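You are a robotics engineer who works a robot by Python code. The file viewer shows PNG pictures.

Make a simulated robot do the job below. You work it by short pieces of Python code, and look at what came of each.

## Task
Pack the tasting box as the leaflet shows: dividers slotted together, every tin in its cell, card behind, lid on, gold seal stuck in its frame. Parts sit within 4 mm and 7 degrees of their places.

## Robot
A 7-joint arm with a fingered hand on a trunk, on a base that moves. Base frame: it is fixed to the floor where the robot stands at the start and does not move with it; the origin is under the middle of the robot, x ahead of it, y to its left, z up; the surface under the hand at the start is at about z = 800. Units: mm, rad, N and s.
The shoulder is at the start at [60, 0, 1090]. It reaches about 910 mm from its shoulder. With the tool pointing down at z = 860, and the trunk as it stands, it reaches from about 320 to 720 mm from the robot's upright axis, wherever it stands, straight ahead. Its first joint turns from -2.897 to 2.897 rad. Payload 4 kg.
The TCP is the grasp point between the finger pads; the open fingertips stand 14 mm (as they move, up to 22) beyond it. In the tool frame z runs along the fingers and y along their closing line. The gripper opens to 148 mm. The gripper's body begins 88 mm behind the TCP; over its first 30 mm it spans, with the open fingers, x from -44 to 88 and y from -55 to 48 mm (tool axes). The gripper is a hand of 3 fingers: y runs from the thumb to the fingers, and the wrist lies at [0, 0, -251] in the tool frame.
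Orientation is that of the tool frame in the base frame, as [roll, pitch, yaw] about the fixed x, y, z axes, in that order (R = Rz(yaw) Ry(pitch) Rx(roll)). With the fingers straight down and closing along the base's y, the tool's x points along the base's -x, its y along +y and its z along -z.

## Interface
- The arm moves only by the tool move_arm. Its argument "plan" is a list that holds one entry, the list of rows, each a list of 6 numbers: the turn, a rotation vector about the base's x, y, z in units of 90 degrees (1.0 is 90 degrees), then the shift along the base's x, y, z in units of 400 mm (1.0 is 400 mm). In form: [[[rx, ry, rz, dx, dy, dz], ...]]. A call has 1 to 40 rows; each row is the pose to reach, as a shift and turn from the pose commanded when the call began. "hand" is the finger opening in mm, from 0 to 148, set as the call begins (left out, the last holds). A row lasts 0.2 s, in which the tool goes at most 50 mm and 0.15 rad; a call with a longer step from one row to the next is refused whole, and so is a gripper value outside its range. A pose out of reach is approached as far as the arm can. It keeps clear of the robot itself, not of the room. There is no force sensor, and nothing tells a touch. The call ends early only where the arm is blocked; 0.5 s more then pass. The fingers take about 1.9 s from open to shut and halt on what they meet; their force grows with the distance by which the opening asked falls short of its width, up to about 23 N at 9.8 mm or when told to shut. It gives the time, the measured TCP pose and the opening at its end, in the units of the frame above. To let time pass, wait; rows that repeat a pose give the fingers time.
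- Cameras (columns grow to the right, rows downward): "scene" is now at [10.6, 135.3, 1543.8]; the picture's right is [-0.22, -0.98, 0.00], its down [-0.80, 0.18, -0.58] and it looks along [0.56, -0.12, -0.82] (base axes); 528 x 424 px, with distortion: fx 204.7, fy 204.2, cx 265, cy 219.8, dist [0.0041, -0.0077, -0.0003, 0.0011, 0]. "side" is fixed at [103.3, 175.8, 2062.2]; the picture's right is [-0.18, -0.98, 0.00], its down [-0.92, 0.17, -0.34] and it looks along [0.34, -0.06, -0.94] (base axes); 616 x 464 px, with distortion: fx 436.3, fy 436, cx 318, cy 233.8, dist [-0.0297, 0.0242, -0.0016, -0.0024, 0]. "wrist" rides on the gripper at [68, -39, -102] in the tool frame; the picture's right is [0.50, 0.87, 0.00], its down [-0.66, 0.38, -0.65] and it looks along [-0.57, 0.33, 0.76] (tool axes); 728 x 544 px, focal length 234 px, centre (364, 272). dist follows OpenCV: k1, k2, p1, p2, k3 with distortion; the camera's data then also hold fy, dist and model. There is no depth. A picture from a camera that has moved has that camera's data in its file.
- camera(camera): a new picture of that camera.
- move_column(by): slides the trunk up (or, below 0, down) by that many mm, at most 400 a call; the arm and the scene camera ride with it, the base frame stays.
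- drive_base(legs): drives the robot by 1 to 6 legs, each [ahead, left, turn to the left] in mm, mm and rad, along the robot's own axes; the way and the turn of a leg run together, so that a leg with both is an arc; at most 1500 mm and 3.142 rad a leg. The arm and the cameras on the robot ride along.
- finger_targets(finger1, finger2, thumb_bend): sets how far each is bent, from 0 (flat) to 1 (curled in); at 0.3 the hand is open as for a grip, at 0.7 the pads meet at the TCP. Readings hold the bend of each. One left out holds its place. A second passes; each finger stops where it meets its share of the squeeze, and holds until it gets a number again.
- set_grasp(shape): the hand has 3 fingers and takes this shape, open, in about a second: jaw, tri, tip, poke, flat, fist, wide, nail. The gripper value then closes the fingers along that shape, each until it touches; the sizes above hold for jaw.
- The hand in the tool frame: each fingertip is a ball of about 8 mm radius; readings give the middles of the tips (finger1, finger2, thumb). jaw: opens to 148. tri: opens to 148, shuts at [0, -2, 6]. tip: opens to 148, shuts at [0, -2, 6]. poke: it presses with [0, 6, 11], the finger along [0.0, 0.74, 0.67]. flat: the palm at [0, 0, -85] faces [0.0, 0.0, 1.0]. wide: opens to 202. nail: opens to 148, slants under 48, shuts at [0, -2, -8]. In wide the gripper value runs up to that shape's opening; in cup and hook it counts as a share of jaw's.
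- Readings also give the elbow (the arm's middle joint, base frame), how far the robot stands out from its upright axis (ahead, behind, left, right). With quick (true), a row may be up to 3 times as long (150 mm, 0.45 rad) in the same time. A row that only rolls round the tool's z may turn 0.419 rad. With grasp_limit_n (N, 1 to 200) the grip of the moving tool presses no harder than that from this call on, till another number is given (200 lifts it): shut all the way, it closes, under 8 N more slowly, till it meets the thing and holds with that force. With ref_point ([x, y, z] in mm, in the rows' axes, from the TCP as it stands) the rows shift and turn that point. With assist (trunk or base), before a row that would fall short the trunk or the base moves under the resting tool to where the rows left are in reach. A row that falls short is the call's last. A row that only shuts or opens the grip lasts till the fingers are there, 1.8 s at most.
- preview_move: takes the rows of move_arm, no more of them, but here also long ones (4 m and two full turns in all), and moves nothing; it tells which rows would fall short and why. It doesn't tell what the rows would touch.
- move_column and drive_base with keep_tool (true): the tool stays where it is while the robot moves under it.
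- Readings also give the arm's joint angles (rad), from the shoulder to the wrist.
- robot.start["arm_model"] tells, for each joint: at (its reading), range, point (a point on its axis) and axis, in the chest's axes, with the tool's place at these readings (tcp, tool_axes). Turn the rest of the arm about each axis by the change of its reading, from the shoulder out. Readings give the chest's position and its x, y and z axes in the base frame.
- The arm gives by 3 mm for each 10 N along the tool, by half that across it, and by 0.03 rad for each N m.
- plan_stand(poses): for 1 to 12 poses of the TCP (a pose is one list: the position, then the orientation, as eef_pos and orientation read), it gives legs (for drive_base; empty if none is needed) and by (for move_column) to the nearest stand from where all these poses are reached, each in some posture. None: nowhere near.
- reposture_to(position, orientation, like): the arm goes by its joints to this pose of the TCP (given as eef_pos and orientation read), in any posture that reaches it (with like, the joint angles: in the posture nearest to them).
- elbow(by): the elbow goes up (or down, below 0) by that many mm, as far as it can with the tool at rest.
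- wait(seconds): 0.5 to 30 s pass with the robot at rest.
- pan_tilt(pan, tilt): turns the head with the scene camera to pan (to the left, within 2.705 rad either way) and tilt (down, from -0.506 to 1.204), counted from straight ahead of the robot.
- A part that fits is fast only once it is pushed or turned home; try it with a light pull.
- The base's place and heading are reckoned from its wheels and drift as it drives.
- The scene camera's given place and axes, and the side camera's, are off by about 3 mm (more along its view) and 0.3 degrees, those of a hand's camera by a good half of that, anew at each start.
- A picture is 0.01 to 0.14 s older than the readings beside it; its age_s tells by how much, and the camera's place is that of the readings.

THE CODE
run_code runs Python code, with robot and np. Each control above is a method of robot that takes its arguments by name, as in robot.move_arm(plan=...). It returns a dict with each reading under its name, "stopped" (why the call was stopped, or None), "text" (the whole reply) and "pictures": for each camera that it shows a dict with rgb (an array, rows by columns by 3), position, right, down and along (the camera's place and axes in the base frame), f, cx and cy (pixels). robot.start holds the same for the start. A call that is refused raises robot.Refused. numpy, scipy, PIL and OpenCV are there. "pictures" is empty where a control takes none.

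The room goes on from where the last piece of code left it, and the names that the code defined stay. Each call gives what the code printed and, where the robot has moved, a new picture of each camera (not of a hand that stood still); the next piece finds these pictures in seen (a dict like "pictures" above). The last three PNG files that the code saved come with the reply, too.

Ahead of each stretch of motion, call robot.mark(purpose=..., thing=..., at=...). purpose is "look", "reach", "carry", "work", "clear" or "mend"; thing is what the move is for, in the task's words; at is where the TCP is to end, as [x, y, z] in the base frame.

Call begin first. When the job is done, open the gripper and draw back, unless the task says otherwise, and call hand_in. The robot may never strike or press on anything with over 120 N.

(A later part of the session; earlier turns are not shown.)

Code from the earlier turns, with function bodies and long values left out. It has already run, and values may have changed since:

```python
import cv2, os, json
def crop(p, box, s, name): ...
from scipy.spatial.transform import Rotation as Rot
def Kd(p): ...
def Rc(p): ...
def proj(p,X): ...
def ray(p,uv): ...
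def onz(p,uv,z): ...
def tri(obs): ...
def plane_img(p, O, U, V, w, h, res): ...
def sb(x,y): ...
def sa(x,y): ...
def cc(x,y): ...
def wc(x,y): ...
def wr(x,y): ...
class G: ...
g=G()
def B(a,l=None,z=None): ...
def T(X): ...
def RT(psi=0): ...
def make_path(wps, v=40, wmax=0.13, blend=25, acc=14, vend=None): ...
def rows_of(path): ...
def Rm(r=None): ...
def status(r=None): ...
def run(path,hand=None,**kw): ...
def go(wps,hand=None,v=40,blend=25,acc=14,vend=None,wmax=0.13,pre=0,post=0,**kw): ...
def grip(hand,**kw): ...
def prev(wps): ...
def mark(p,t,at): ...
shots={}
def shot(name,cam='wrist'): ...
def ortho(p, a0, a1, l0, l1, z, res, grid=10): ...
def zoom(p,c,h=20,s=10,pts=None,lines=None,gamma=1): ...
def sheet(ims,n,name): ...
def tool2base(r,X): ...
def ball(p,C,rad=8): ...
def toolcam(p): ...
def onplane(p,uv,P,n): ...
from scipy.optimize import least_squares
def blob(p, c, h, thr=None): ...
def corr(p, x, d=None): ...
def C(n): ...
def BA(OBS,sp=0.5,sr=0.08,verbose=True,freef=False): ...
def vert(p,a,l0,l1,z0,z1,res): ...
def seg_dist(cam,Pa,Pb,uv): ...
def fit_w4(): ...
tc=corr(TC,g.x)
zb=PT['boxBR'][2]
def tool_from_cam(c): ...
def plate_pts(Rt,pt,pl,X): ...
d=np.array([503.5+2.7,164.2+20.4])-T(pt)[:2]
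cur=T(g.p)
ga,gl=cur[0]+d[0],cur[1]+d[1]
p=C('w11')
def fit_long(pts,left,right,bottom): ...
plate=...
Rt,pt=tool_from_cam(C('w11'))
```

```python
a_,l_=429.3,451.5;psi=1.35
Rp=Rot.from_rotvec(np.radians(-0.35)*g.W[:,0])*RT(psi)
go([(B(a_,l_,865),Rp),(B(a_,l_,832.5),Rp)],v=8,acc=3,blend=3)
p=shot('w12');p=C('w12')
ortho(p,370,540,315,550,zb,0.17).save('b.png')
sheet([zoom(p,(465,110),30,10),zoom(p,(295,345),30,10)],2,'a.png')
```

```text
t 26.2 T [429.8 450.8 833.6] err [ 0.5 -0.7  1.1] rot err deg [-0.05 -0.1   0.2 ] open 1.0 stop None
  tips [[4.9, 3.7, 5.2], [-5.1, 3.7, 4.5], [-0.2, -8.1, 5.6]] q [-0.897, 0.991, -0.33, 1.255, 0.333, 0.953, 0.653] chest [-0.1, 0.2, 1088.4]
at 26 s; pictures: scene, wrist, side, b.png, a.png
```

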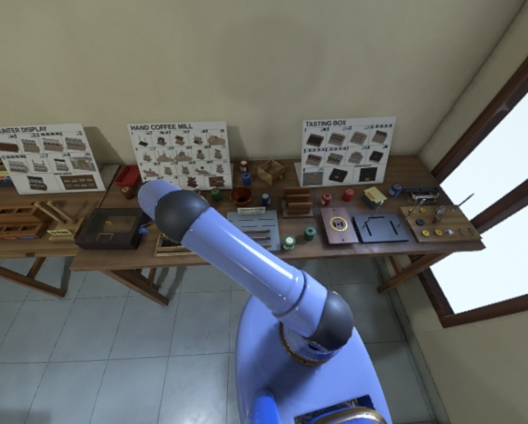

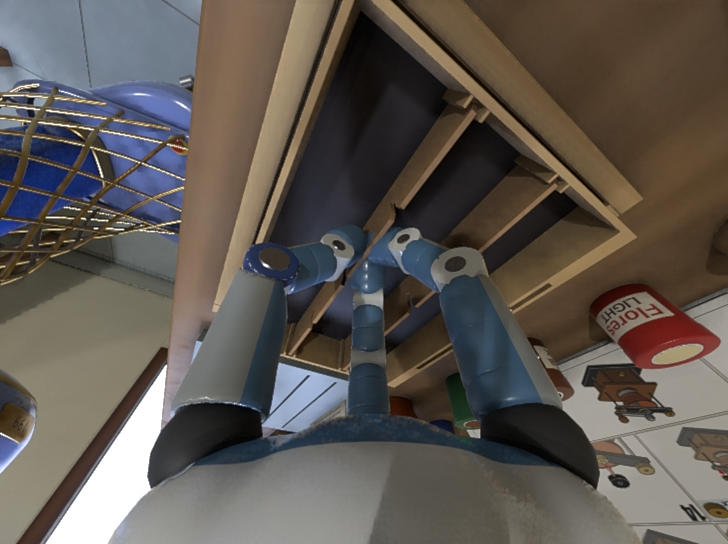

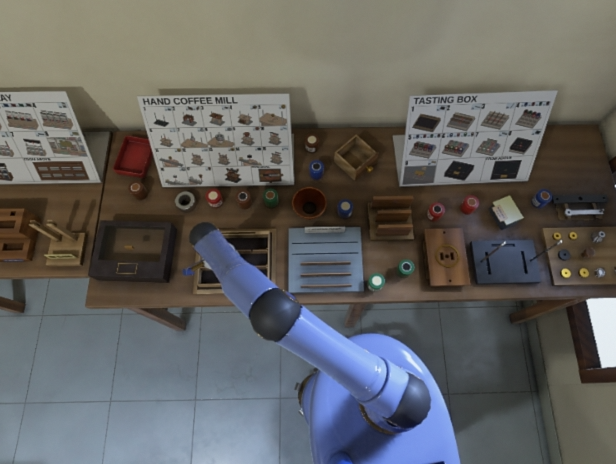

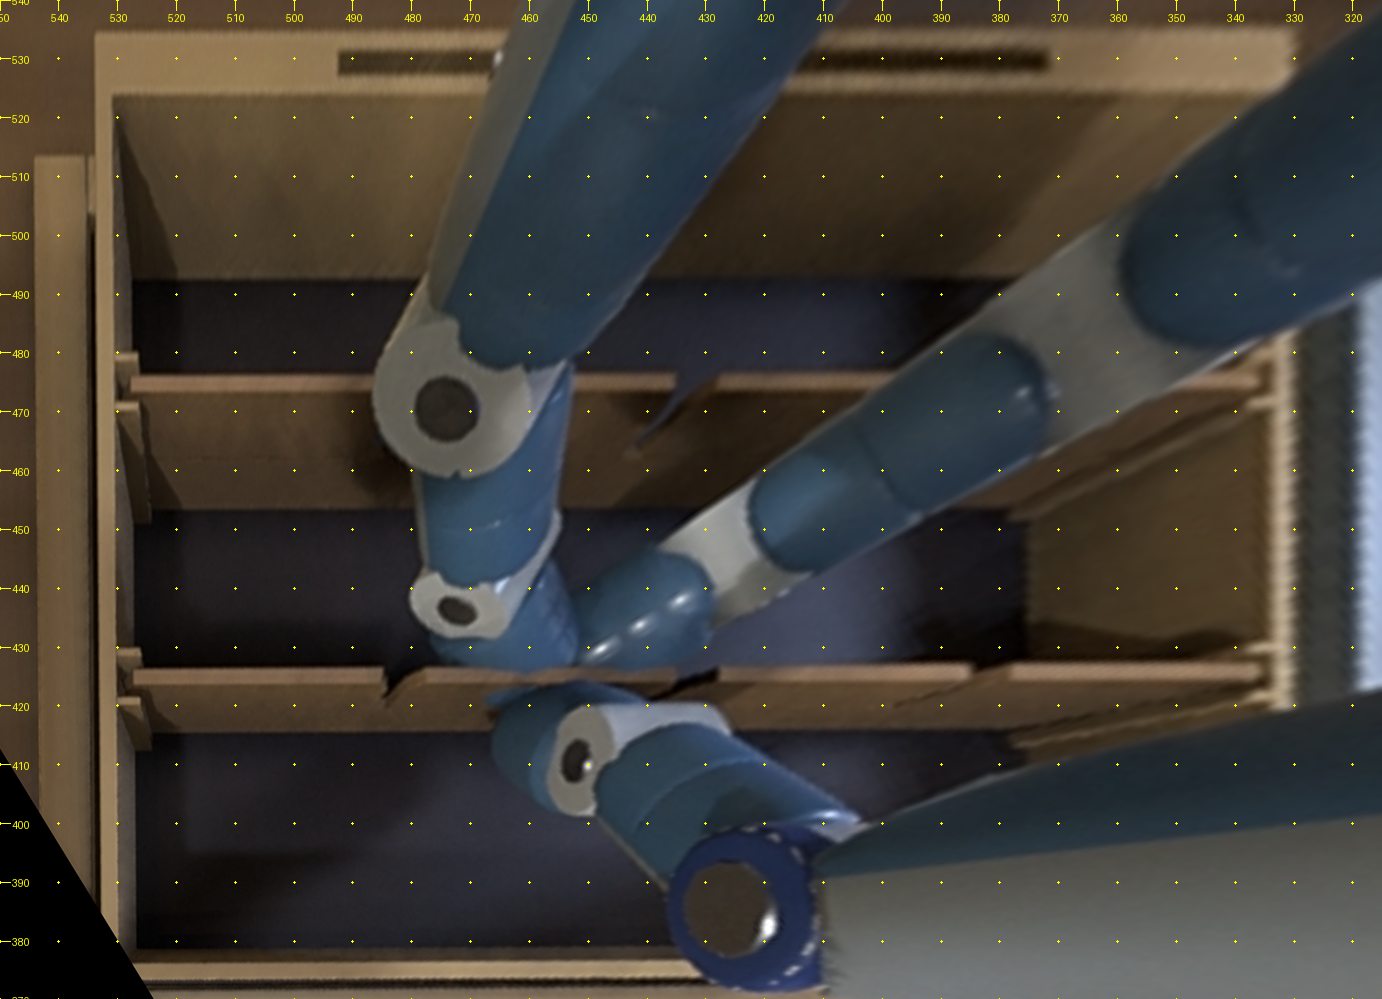

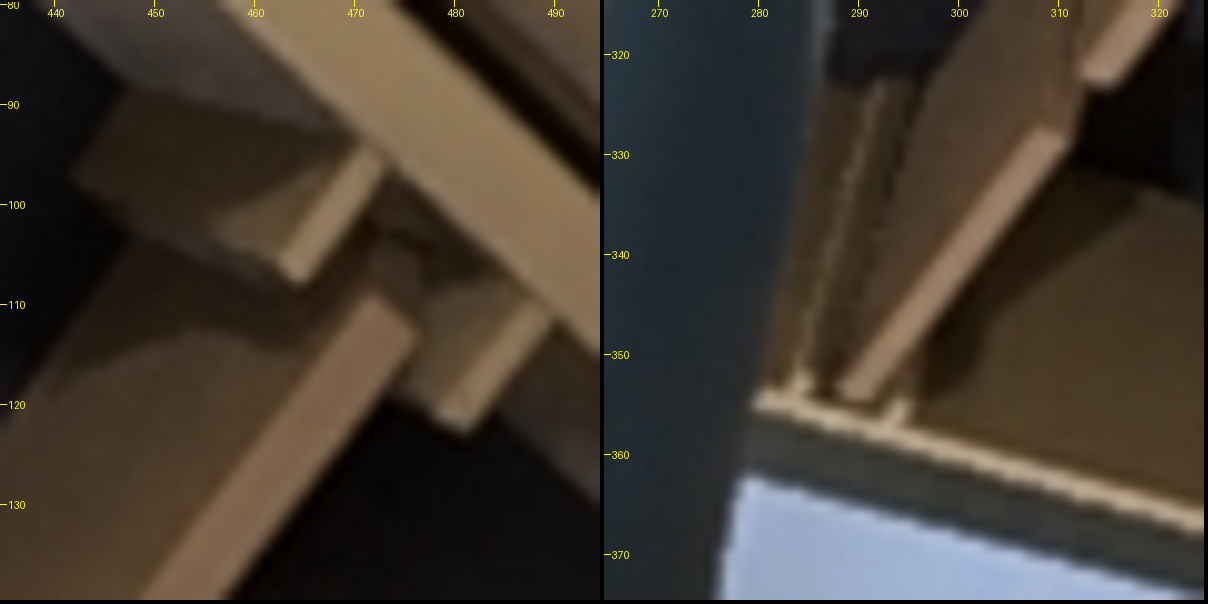

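```python
mark('clear','long divider',B(a_,l_,885))
grip(16)
mark('reach','short divider',B(371.5,162.3,837.5))
wp=[(B(a_,l_,885),RT(1.3)),(B(385,230,895),RT(0.5)),(B(371.5,162.3,885),RT(0.3)),(B(371.5,162.3,862),RT(0.3))]
prev(wp+[(B(371.5,162.3,837),RT(0.3))])
go(wp,v=40,blend=25,vend=6)
p=shot('w13');p=C('w13')
Rt,pt=tool_from_cam(p);print(T(pt))
ortho(p,345,450,70,260,835,0.14).save('b.png')
```

```text
t 27.6 T [429.6 452.4 832.5] err [0.3 0.9 0. ] rot err deg [-0.05 -0.1   0.2 ] open 15.0 stop None
  tips [[14.1, 8.8, 5.7], [-14.0, 8.2, 6.2], [0.4, -17.1, 5.9]] q [-0.897, 0.995, -0.33, 1.255, 0.333, 0.949, 0.653] chest [0.0, 0.3, 1088.4]
every row is in reach
fingertips at the last pose, as now bent (base frame): [[403.0, 111.0, 831.0], [399.0, 83.0, 831.0], [377.0, 101.0, 831.0]]
t 30.7 T [373.7 161.4 862.3] err [ 2.2 -0.9  0.3] rot err deg [ 0.   -0.03  0.27] open 15.0 stop None
  tips [[14.1, 8.8, 5.7], [-14.0, 8.2, 6.2], [0.4, -17.1, 5.9]] q [-0.611, 0.436, -0.368, 2.257, 0.325, 0.497, 0.145] chest [0.1, 0.3, 1088.3]
[371.5 161.5 861.1]
at 31 s; pictures: scene, wrist, side, b.png
```

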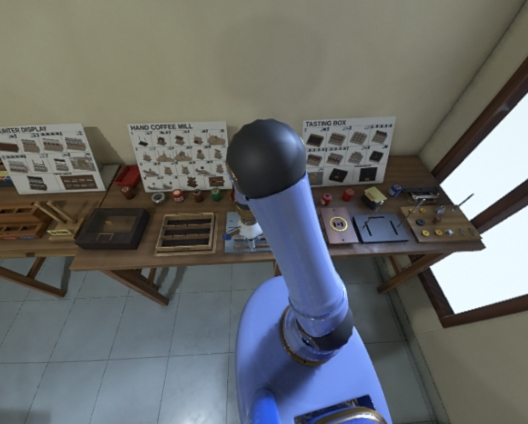

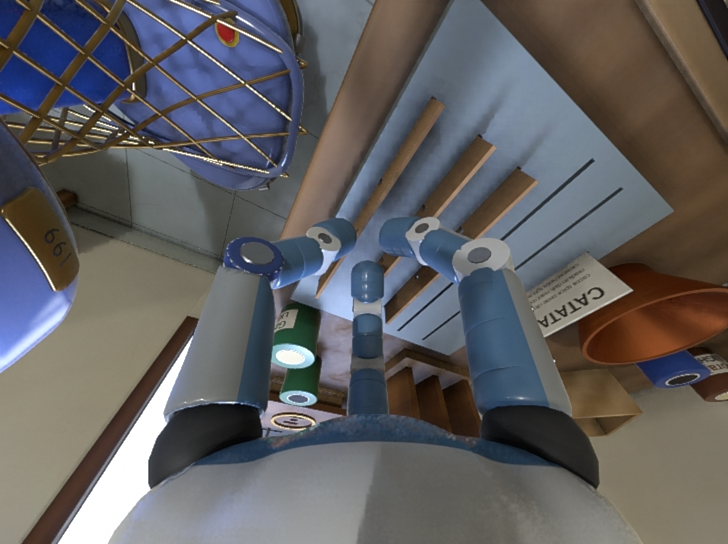

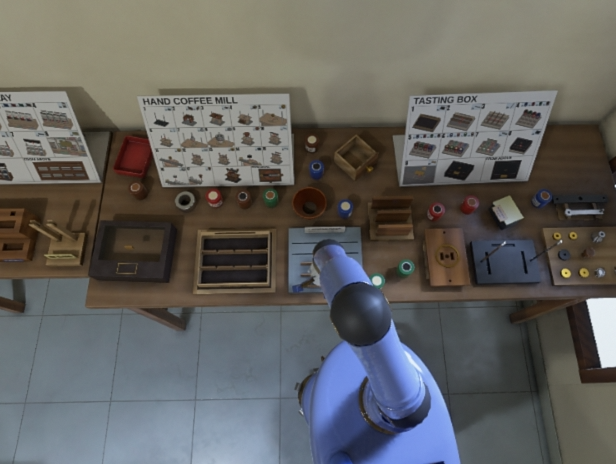

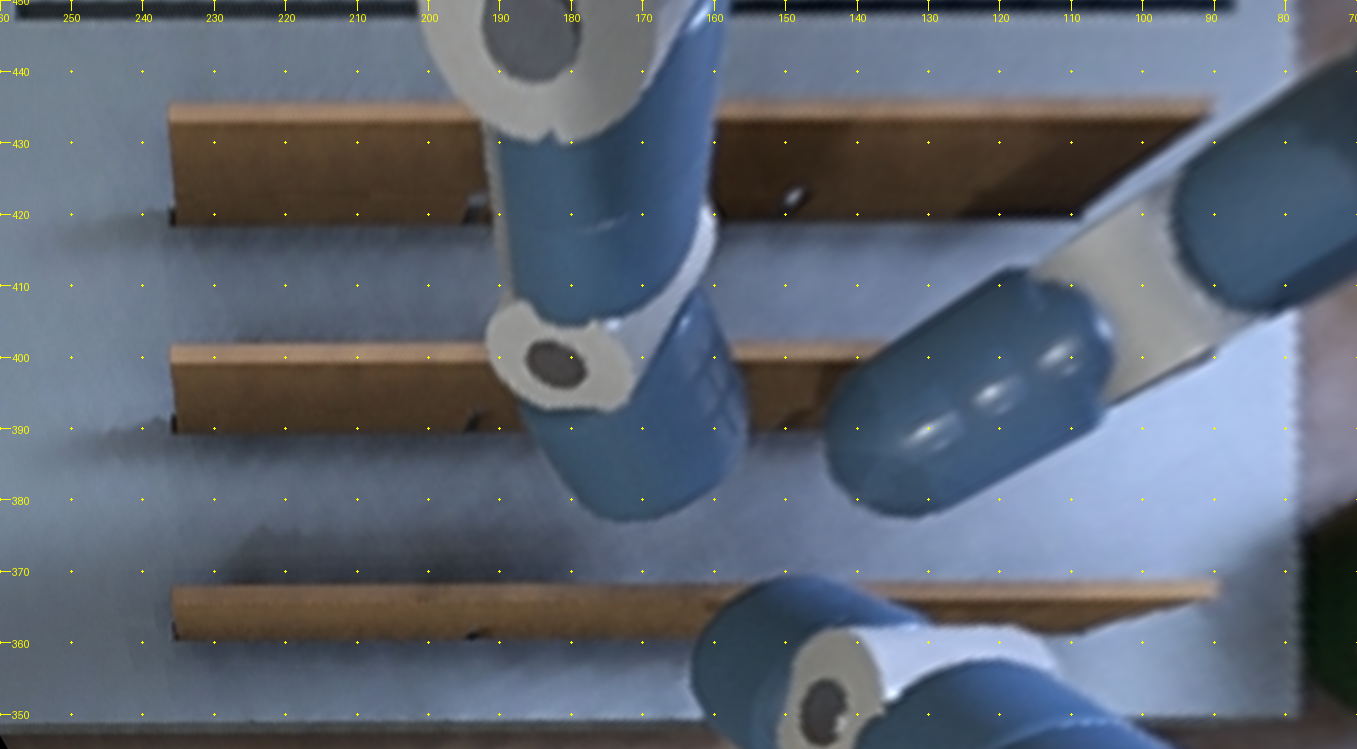

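```python
ga,gl=370.2,163.3
go([(B(ga,gl,837.0),RT(0.3))],v=15,acc=6,vend=4)
shot('w14')
grip(0)
mark('carry','short divider',B(451,485.3,835))
wp=[(B(ga,gl,865),RT(0.3)),(B(ga+3,gl+8,900),RT(2)),(B(440,440,905),RT(85)),(B(450.5,485.3,893),RT(91)),(B(450.5,485.3,874),RT(91))]
prev(wp)
go(wp,v=38,blend=18,acc=6,vend=5)
p=shot('w15');p=C('w15')
Rt,pt=tool_from_cam(p);print(T(pt))
ortho(p,365,545,400,550,zb,0.15).save('b.png')
crop(p,(250,40,560,380),3.6,'a.png')
```

```text
t 32.0 T [370.5 162.1 835.7] err [ 0.3 -1.2 -1.3] rot err deg [ 0.   -0.03  0.27] open 15.0 stop None
  tips [[14.1, 8.8, 5.7], [-14.0, 8.2, 6.2], [0.4, -17.1, 5.9]] q [-0.571, 0.501, -0.316, 2.265, 0.372, 0.422, 0.108] chest [-0.1, 0.3, 1088.3]
t 33.1 T [370.8 161.8 835.7] err [ 0.6 -1.5 -1.3] rot err deg [ 0.   -0.03  0.27] open 3.1 stop None
  tips [[6.2, 4.5, 5.7], [-8.0, 4.7, 5.2], [0.0, -9.0, 5.6]] q [-0.571, 0.501, -0.314, 2.265, 0.372, 0.421, 0.106] chest [0.0, 0.2, 1088.3]
every row is in reach
fingertips at the last pose, as now bent (base frame): [[519.0, 410.0, 868.0], [532.0, 408.0, 869.0], [523.0, 395.0, 868.0]]
t 37.9 T [451.3 485.3 873.3] err [ 0.8  0.  -0.7] rot err deg [-0.1   0.28 -0.13] open 2.4 stop None
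  tips [[4.8, 3.5, 4.7], [-4.9, 4.2, 4.0], [-0.4, -8.0, 6.0]] q [-0.712, 1.038, 0.005, 0.972, -0.002, 1.134, -0.703] chest [0.0, 0.3, 1088.3]
[451.3 485.8 873.4]
at 38 s; pictures: scene, wrist, side, b.png, a.png
```

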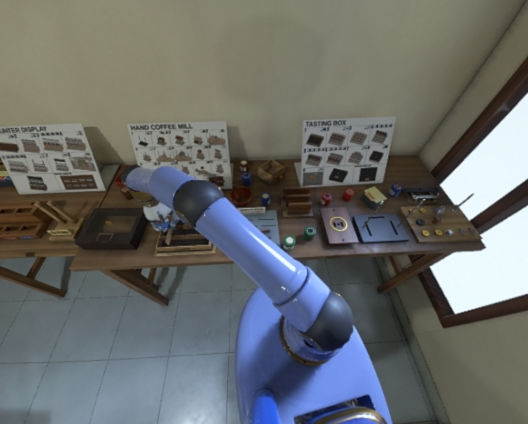

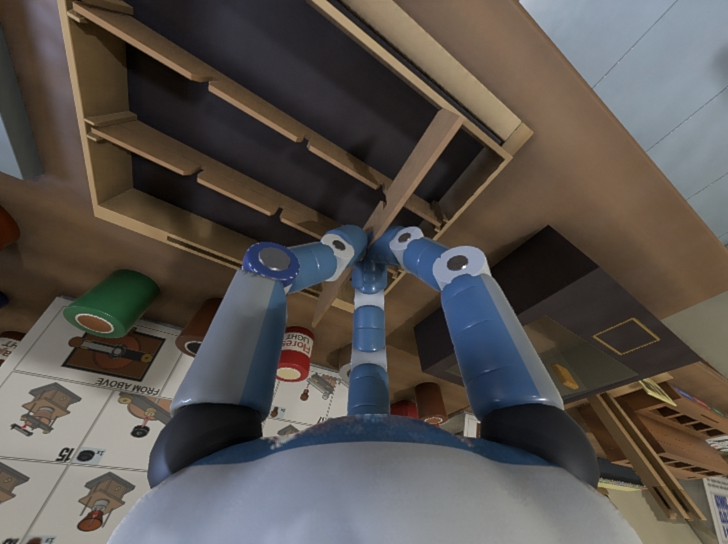

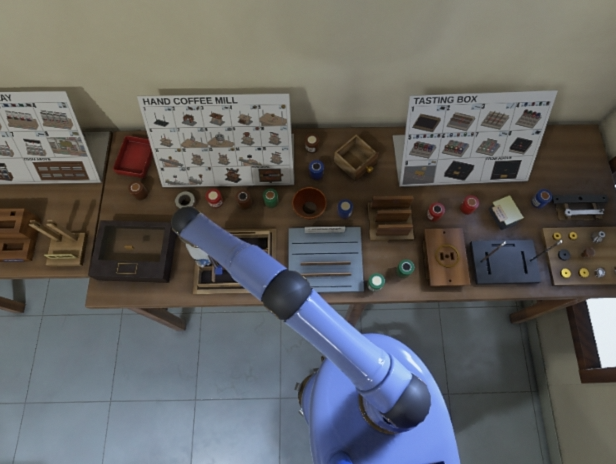

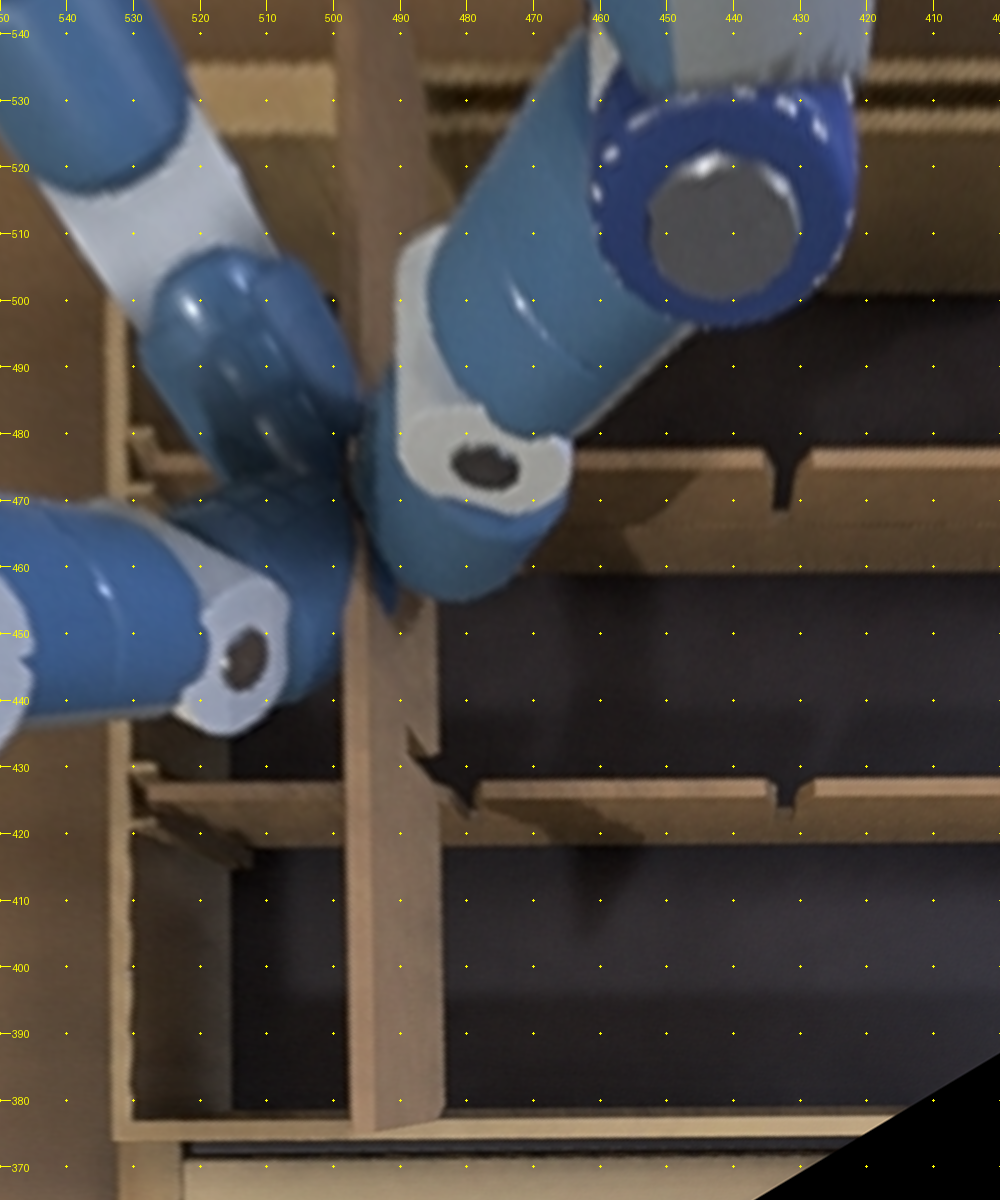

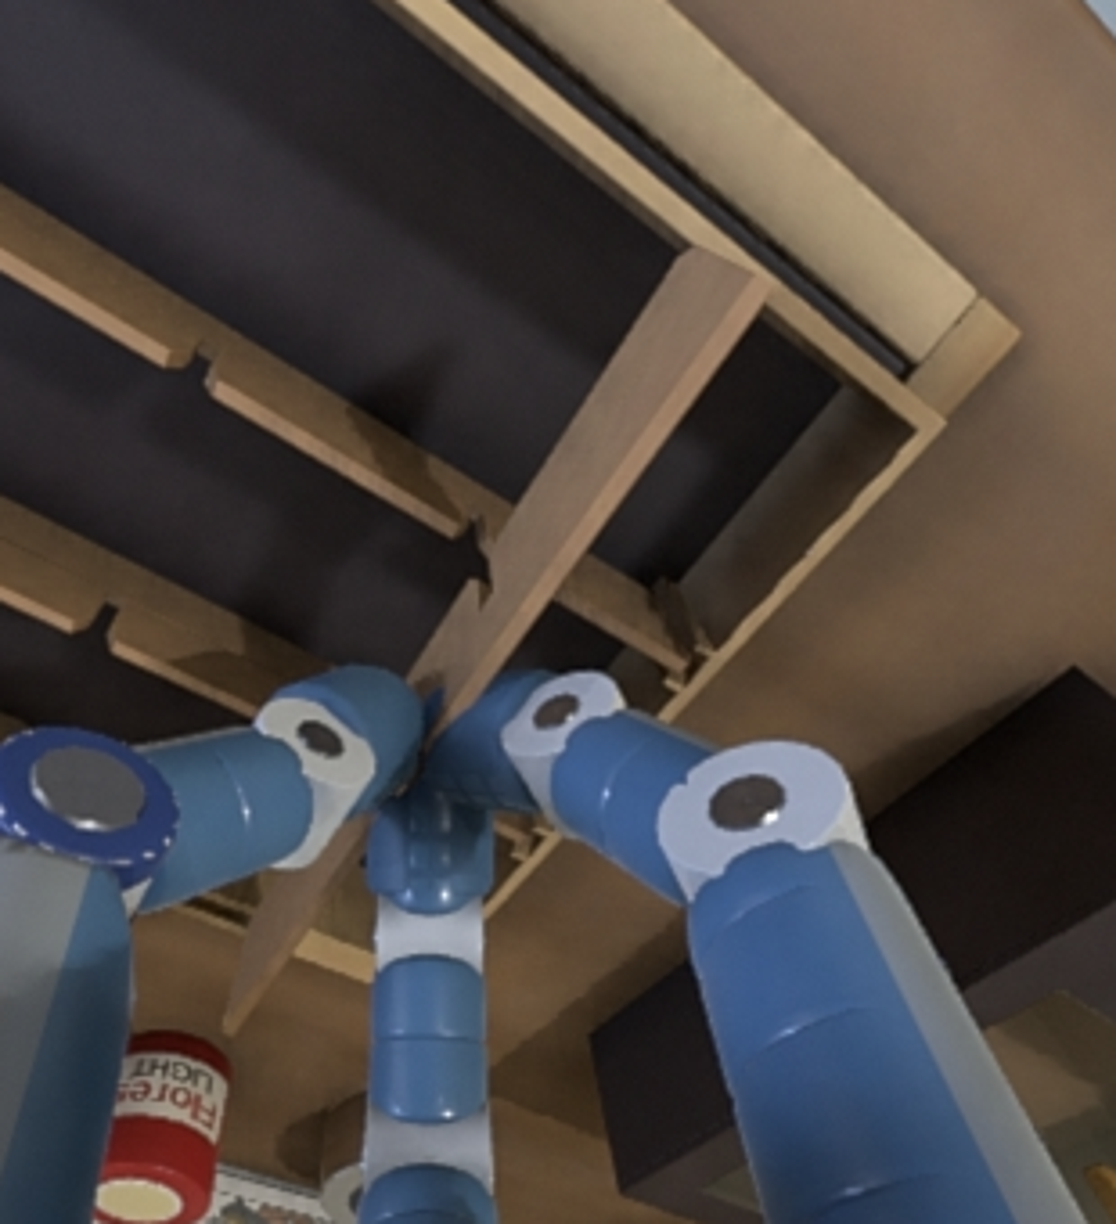

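```python
p=shots['w15']
sheet([zoom(p,(450,118),18,14),zoom(p,(319,308),24,10,gamma=0.8),zoom(p,(382,200),18,14),zoom(shots['w14'],(450,118),18,14),zoom(shots['w14'],(319,308),24,10,gamma=0.8),zoom(shots['w14'],(382,200),18,14)],3,'a.png')
```

```text
at 38 s; pictures: a.png
```

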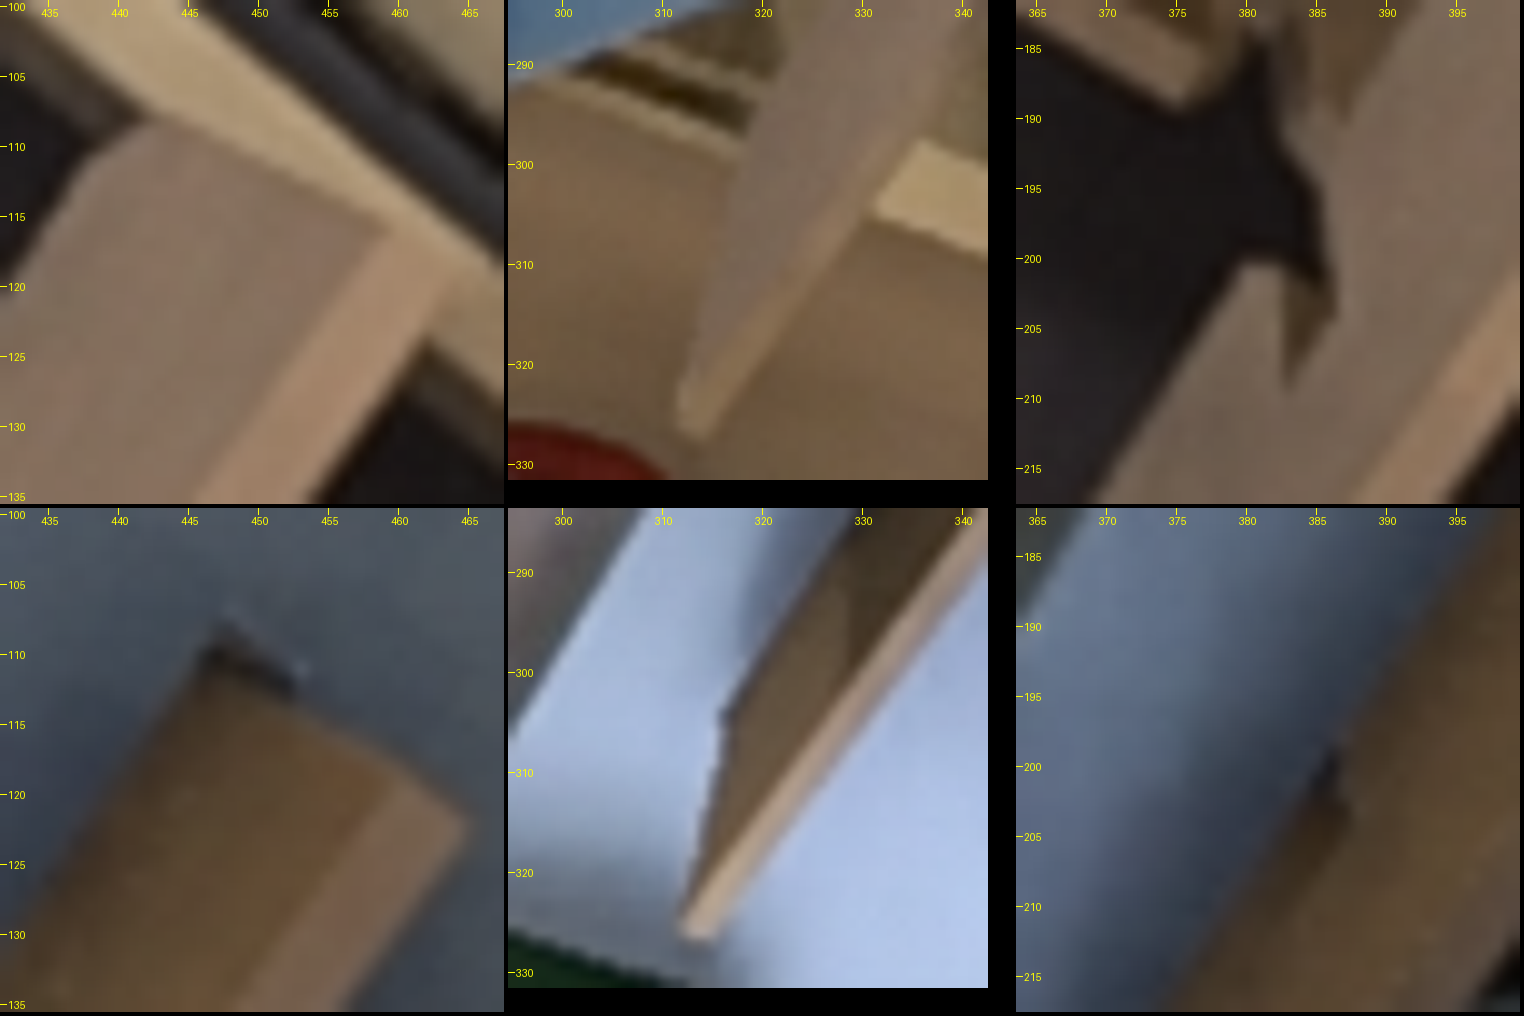

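```python
def fit_short(nf,nb,ff,fb,near,far,bottom,slot=None,Lh=73.2):
    t=2.3;H=28.4
    def f(z):
        R=Rot.from_rotvec(np.radians(z[3:6]));W=lambda X:R.apply(X)+z[:3];r=[]
        for X,uv in (([Lh,-t/2,0],nf),([Lh,t/2,0],nb),([-Lh,-t/2,0],ff),([-Lh,t/2,0],fb)): r+=list(proj(tc,W(X))[0]-uv)
        r+=list(seg_dist(tc,W([Lh,-t/2,0]),W([Lh,-t/2,H]),near))
        r+=list(seg_dist(tc,W([-Lh,-t/2,0]),W([-Lh,-t/2,H]),far))
        r+=list(seg_dist(tc,W([Lh,-t/2,H]),W([-Lh,-t/2,H]),bottom))
        if slot is not None:
            r+=list(proj(tc,W([24.9,-t/2,13.9]))[0]-np.mean(slot,0))
        return np.array(r)
    s_=least_squares(f,[0,-2,0,0,0,0]);cov=np.linalg.inv(s_.jac.T@s_.jac)*0.16
    print(np.round(s_.x,2),np.round(np.sqrt(np.diag(cov)),2),np.round(s_.fun,1))
    return dict(p=s_.x[:3],R=Rot.from_rotvec(np.radians(s_.x[3:])))
plate=fit_short((459.3,115.8),(464,119.3),(311.3,326),(314,327.5),[(442.5,107.5),(451,111.7)],[(312,321),(317,300)],[(438,110.8),(433,118.3),(379.6,200.3),(369.2,217),(322.5,288)],[(386.5,204),(383,209.5)])
Rt,pt=tool_from_cam(C('w15'));print(T(pt),T(plate_pts(Rt,pt,plate,[[73.2,0,28.4],[0,0,28.4],[-73.2,0,28.4],[73.2,0,0],[0,0,0],[-73.2,0,0]])))
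# box model, fitted to edges in one picture
def refine_edge(p,Pa,Pb,n=20,search=3,pol=0,ch=None,minc=8):
    gray=cv2.GaussianBlur(p['rgb'].astype(np.float32)[...,0] if ch is None else ch,(0,0),0.6)
    from scipy.ndimage import map_coordinates
    out=[]
    ts=np.linspace(0,1,n);X=np.outer(1-ts,Pa)+np.outer(ts,Pb)
    uv=proj(p,X);uv2=proj(p,X+(np.array(Pb)-Pa)*1e-3)
    for q,q2 in zip(uv,uv2):
        if not np.isfinite(q[0]) or not(4<q[0]<gray.shape[1]-5 and 4<q[1]<gray.shape[0]-5):continue
        d=(q2-q)/np.linalg.norm(q2-q);nn=np.array([-d[1],d[0]])
        s_=np.arange(-search,search+.01,0.125)
        pr=np.mean([map_coordinates(gray,[q[1]+s_*nn[1]+k*d[1],q[0]+s_*nn[0]+k*d[0]],order=1) for k in (-1,0,1)],0)
        gr=np.convolve(np.gradient(pr)*8,np.ones(7)/7,'same');gr=np.abs(gr) if pol==0 else gr*pol
        i=np.argmax(gr)
        if gr[i]>minc and 3<i<len(s_)-4: out.append(q+s_[i]*nn)
    return np.array(out)
ortho(C('w15'),365,545,315,550,zb,0.17).save('b.png')
```

```text
[ 0.16 -2.52 -0.03 -0.28  0.07 -0.22] [0.09 0.15 0.33 0.29 0.28 0.11] [ 0.2 -0.1  0.1  0.1 -0.2  0.1  0.1 -0.4  0.1 -0.  -0.2  0.4 -0.2 -0.
  0.3 -0.1  0.6 -0.2 -0. ]
[451.3 485.8 873.4] [[377.9 482.  845.3]
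 [451.  483.3 845.1]
 [524.2 484.6 844.8]
 [378.  481.9 873.7]
 [451.2 483.2 873.5]
 [524.3 484.5 873.2]]
at 38 s; pictures: b.png
```

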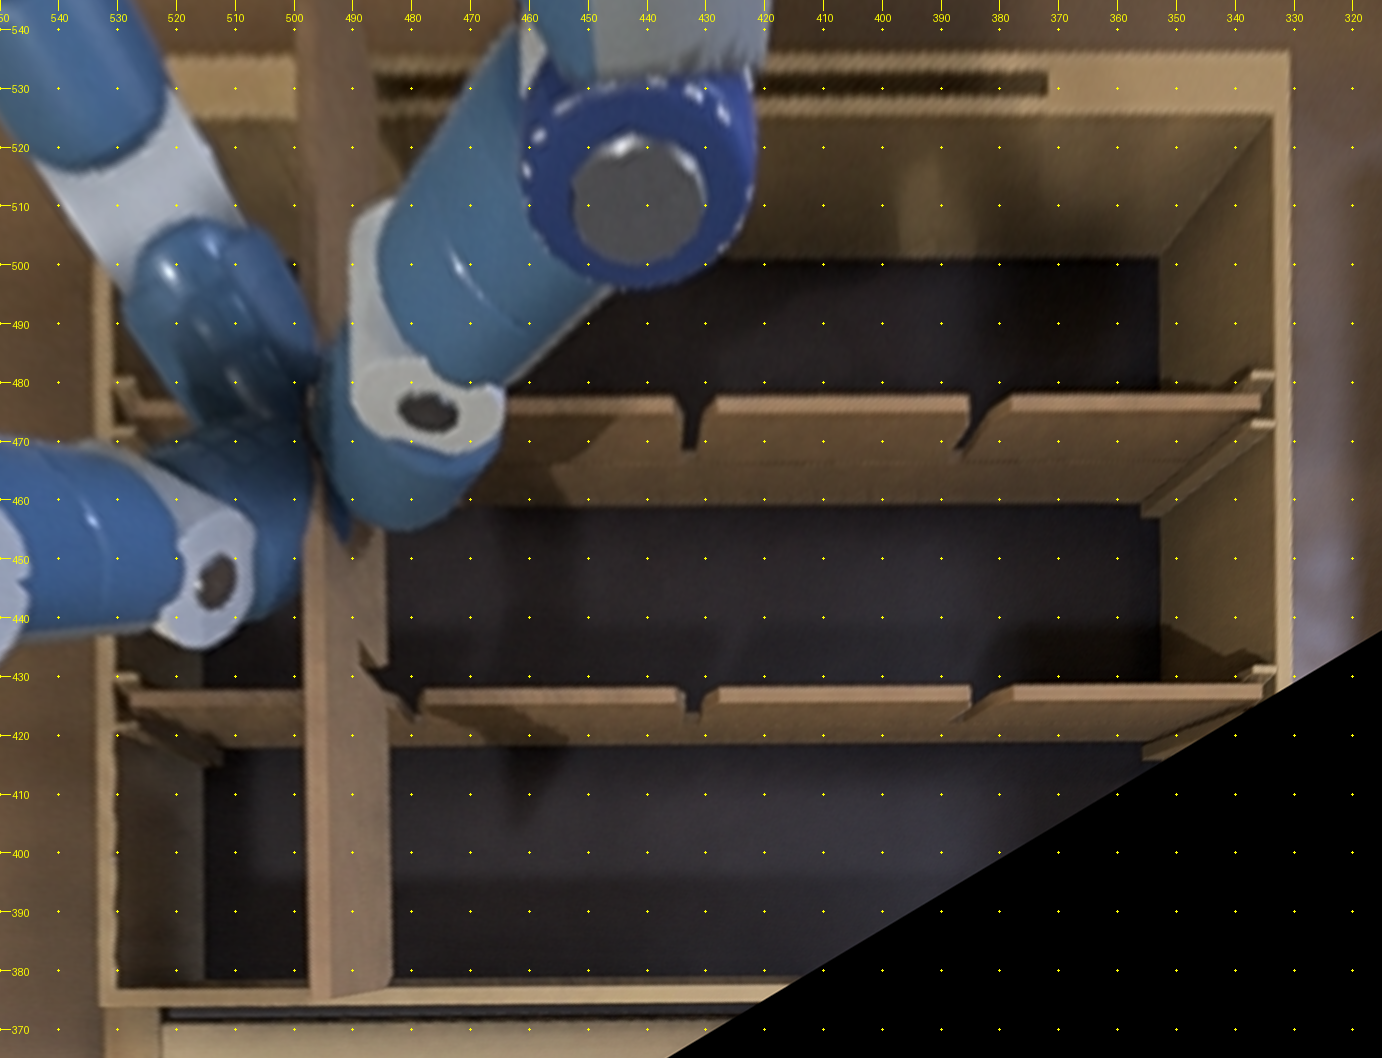

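```python
a_,l_,psi=450.6,483.8,90.3
go([(B(a_,l_,867),RT(psi)),(B(a_,l_,835.3),RT(psi))],v=7,acc=3,blend=3)
p=shot('w16');p=C('w16')
Rt,pt=tool_from_cam(p);print(T(pt))
ortho(p,365,545,315,550,zb,0.17).save('b.png')
crop(p,(250,40,560,380),3.6,'a.png')
```

```text
t 39.7 T [451.5 483.4 835.9] err [ 0.9 -0.4  0.6] rot err deg [-0.04  0.29 -0.  ] open 2.4 stop None
  tips [[4.8, 3.5, 4.7], [-4.9, 4.2, 4.0], [-0.4, -8.0, 6.0]] q [-0.71, 1.091, 0.007, 0.991, -0.003, 1.063, -0.695] chest [-0.1, 0.2, 1088.3]
[450.4 484.3 837. ]
at 40 s; pictures: scene, wrist, side, b.png, a.png
```

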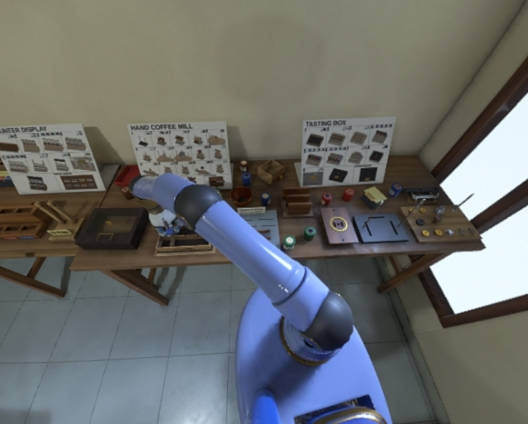

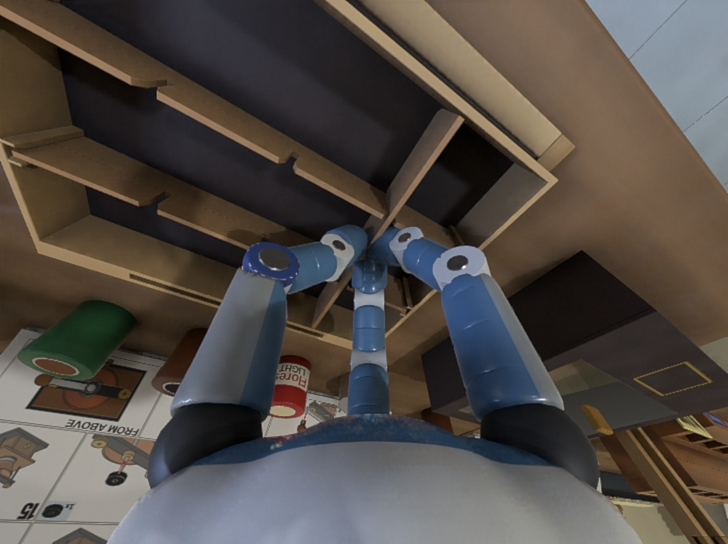

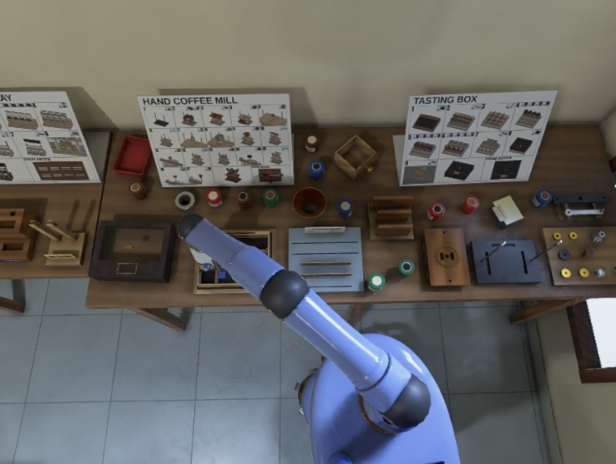

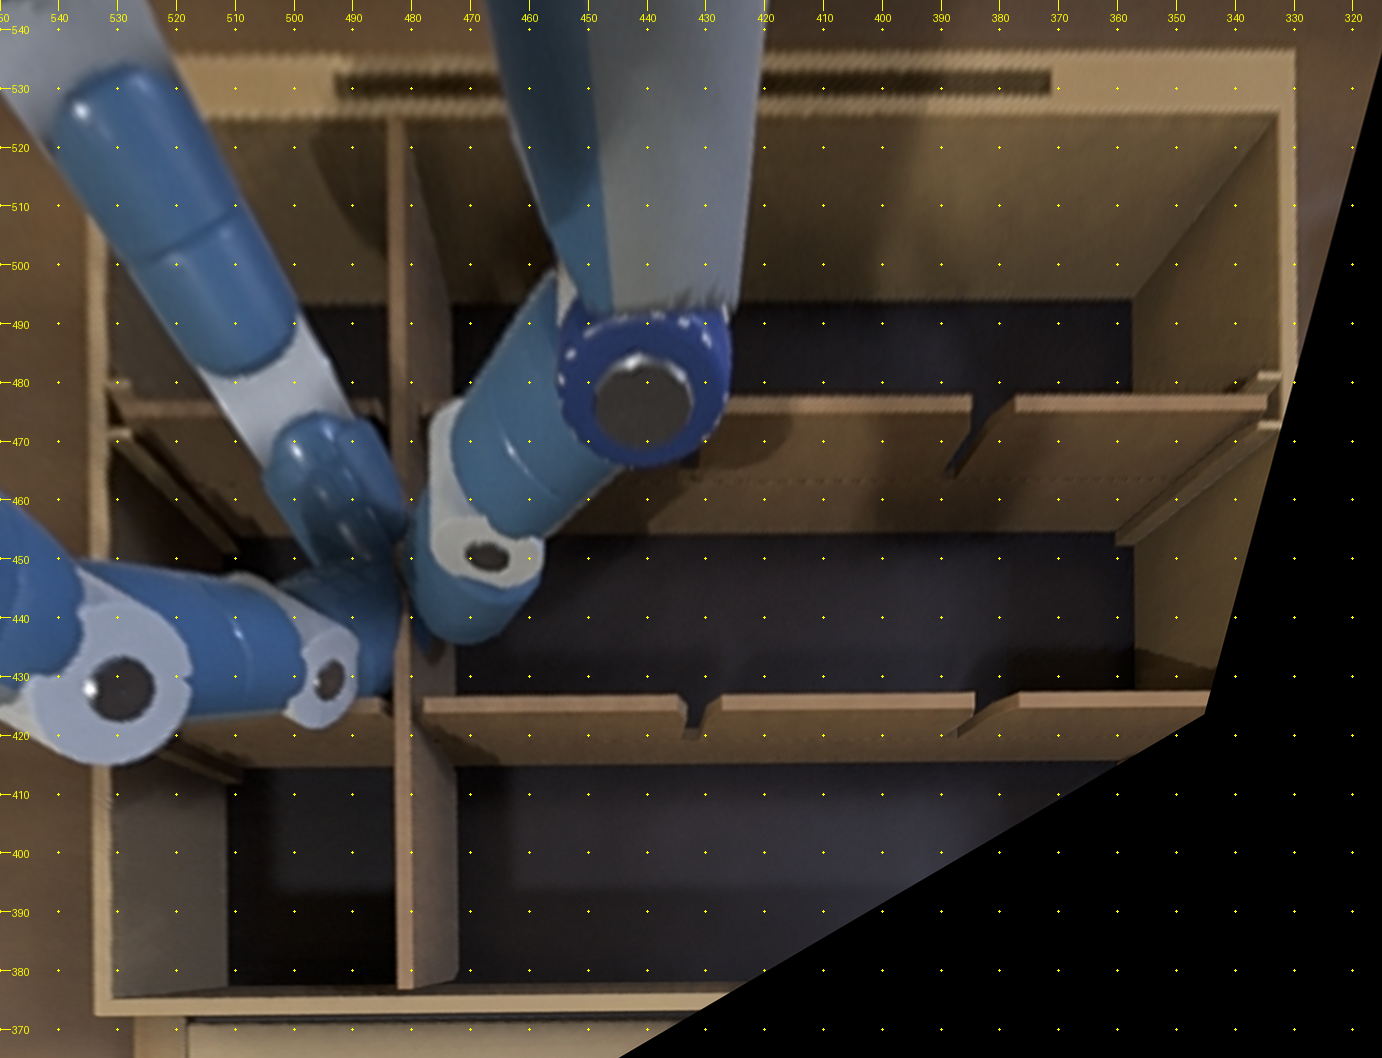

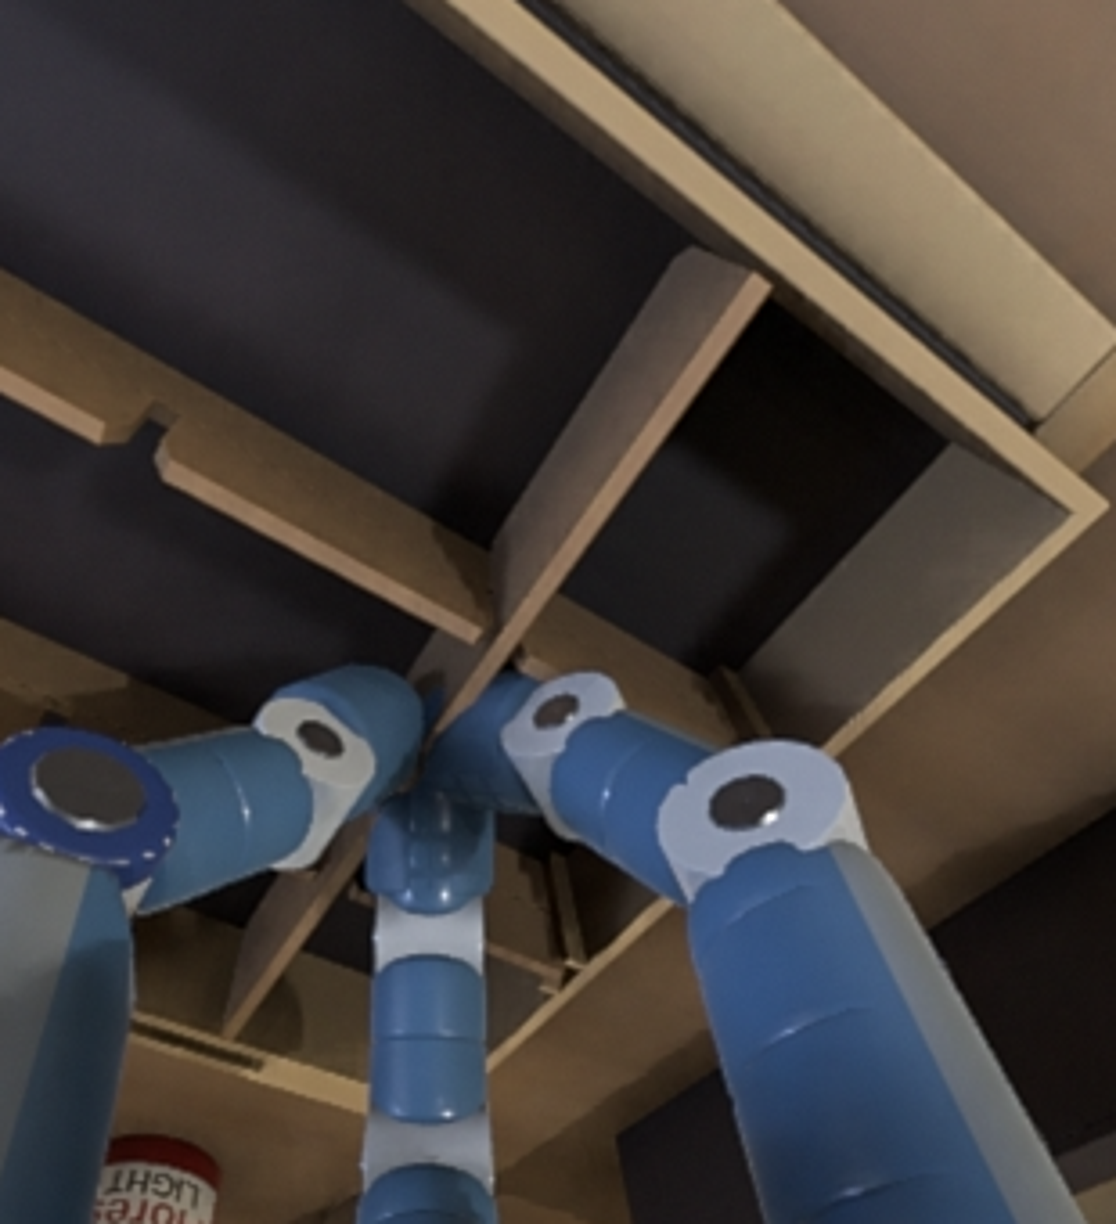

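```python
mark('clear','short divider',B(a_,l_+3,885))
r=robot.finger_targets(thumb_bend=0.65);g.last=r;status(r);print(r['bend'])
p=shot('w17')
crop(p,(250,40,560,380),3.6,'a.png')
```

```text
t 40.9 T [450.  488.2 834.9] err [-0.6  4.4 -0.4] rot err deg [0.32 0.23 0.17] open 1.0 stop None
  tips [[5.4, -2.0, 3.9], [-5.3, -1.5, 2.5], [-0.5, -17.0, 6.2]] q [-0.71, 1.096, 0.01, 0.981, 0.0, 1.061, -0.696] chest [0.2, 1.0, 1090.5]
[0.72, 0.73, 0.65]
at 41 s; pictures: scene, wrist, side, a.png
```

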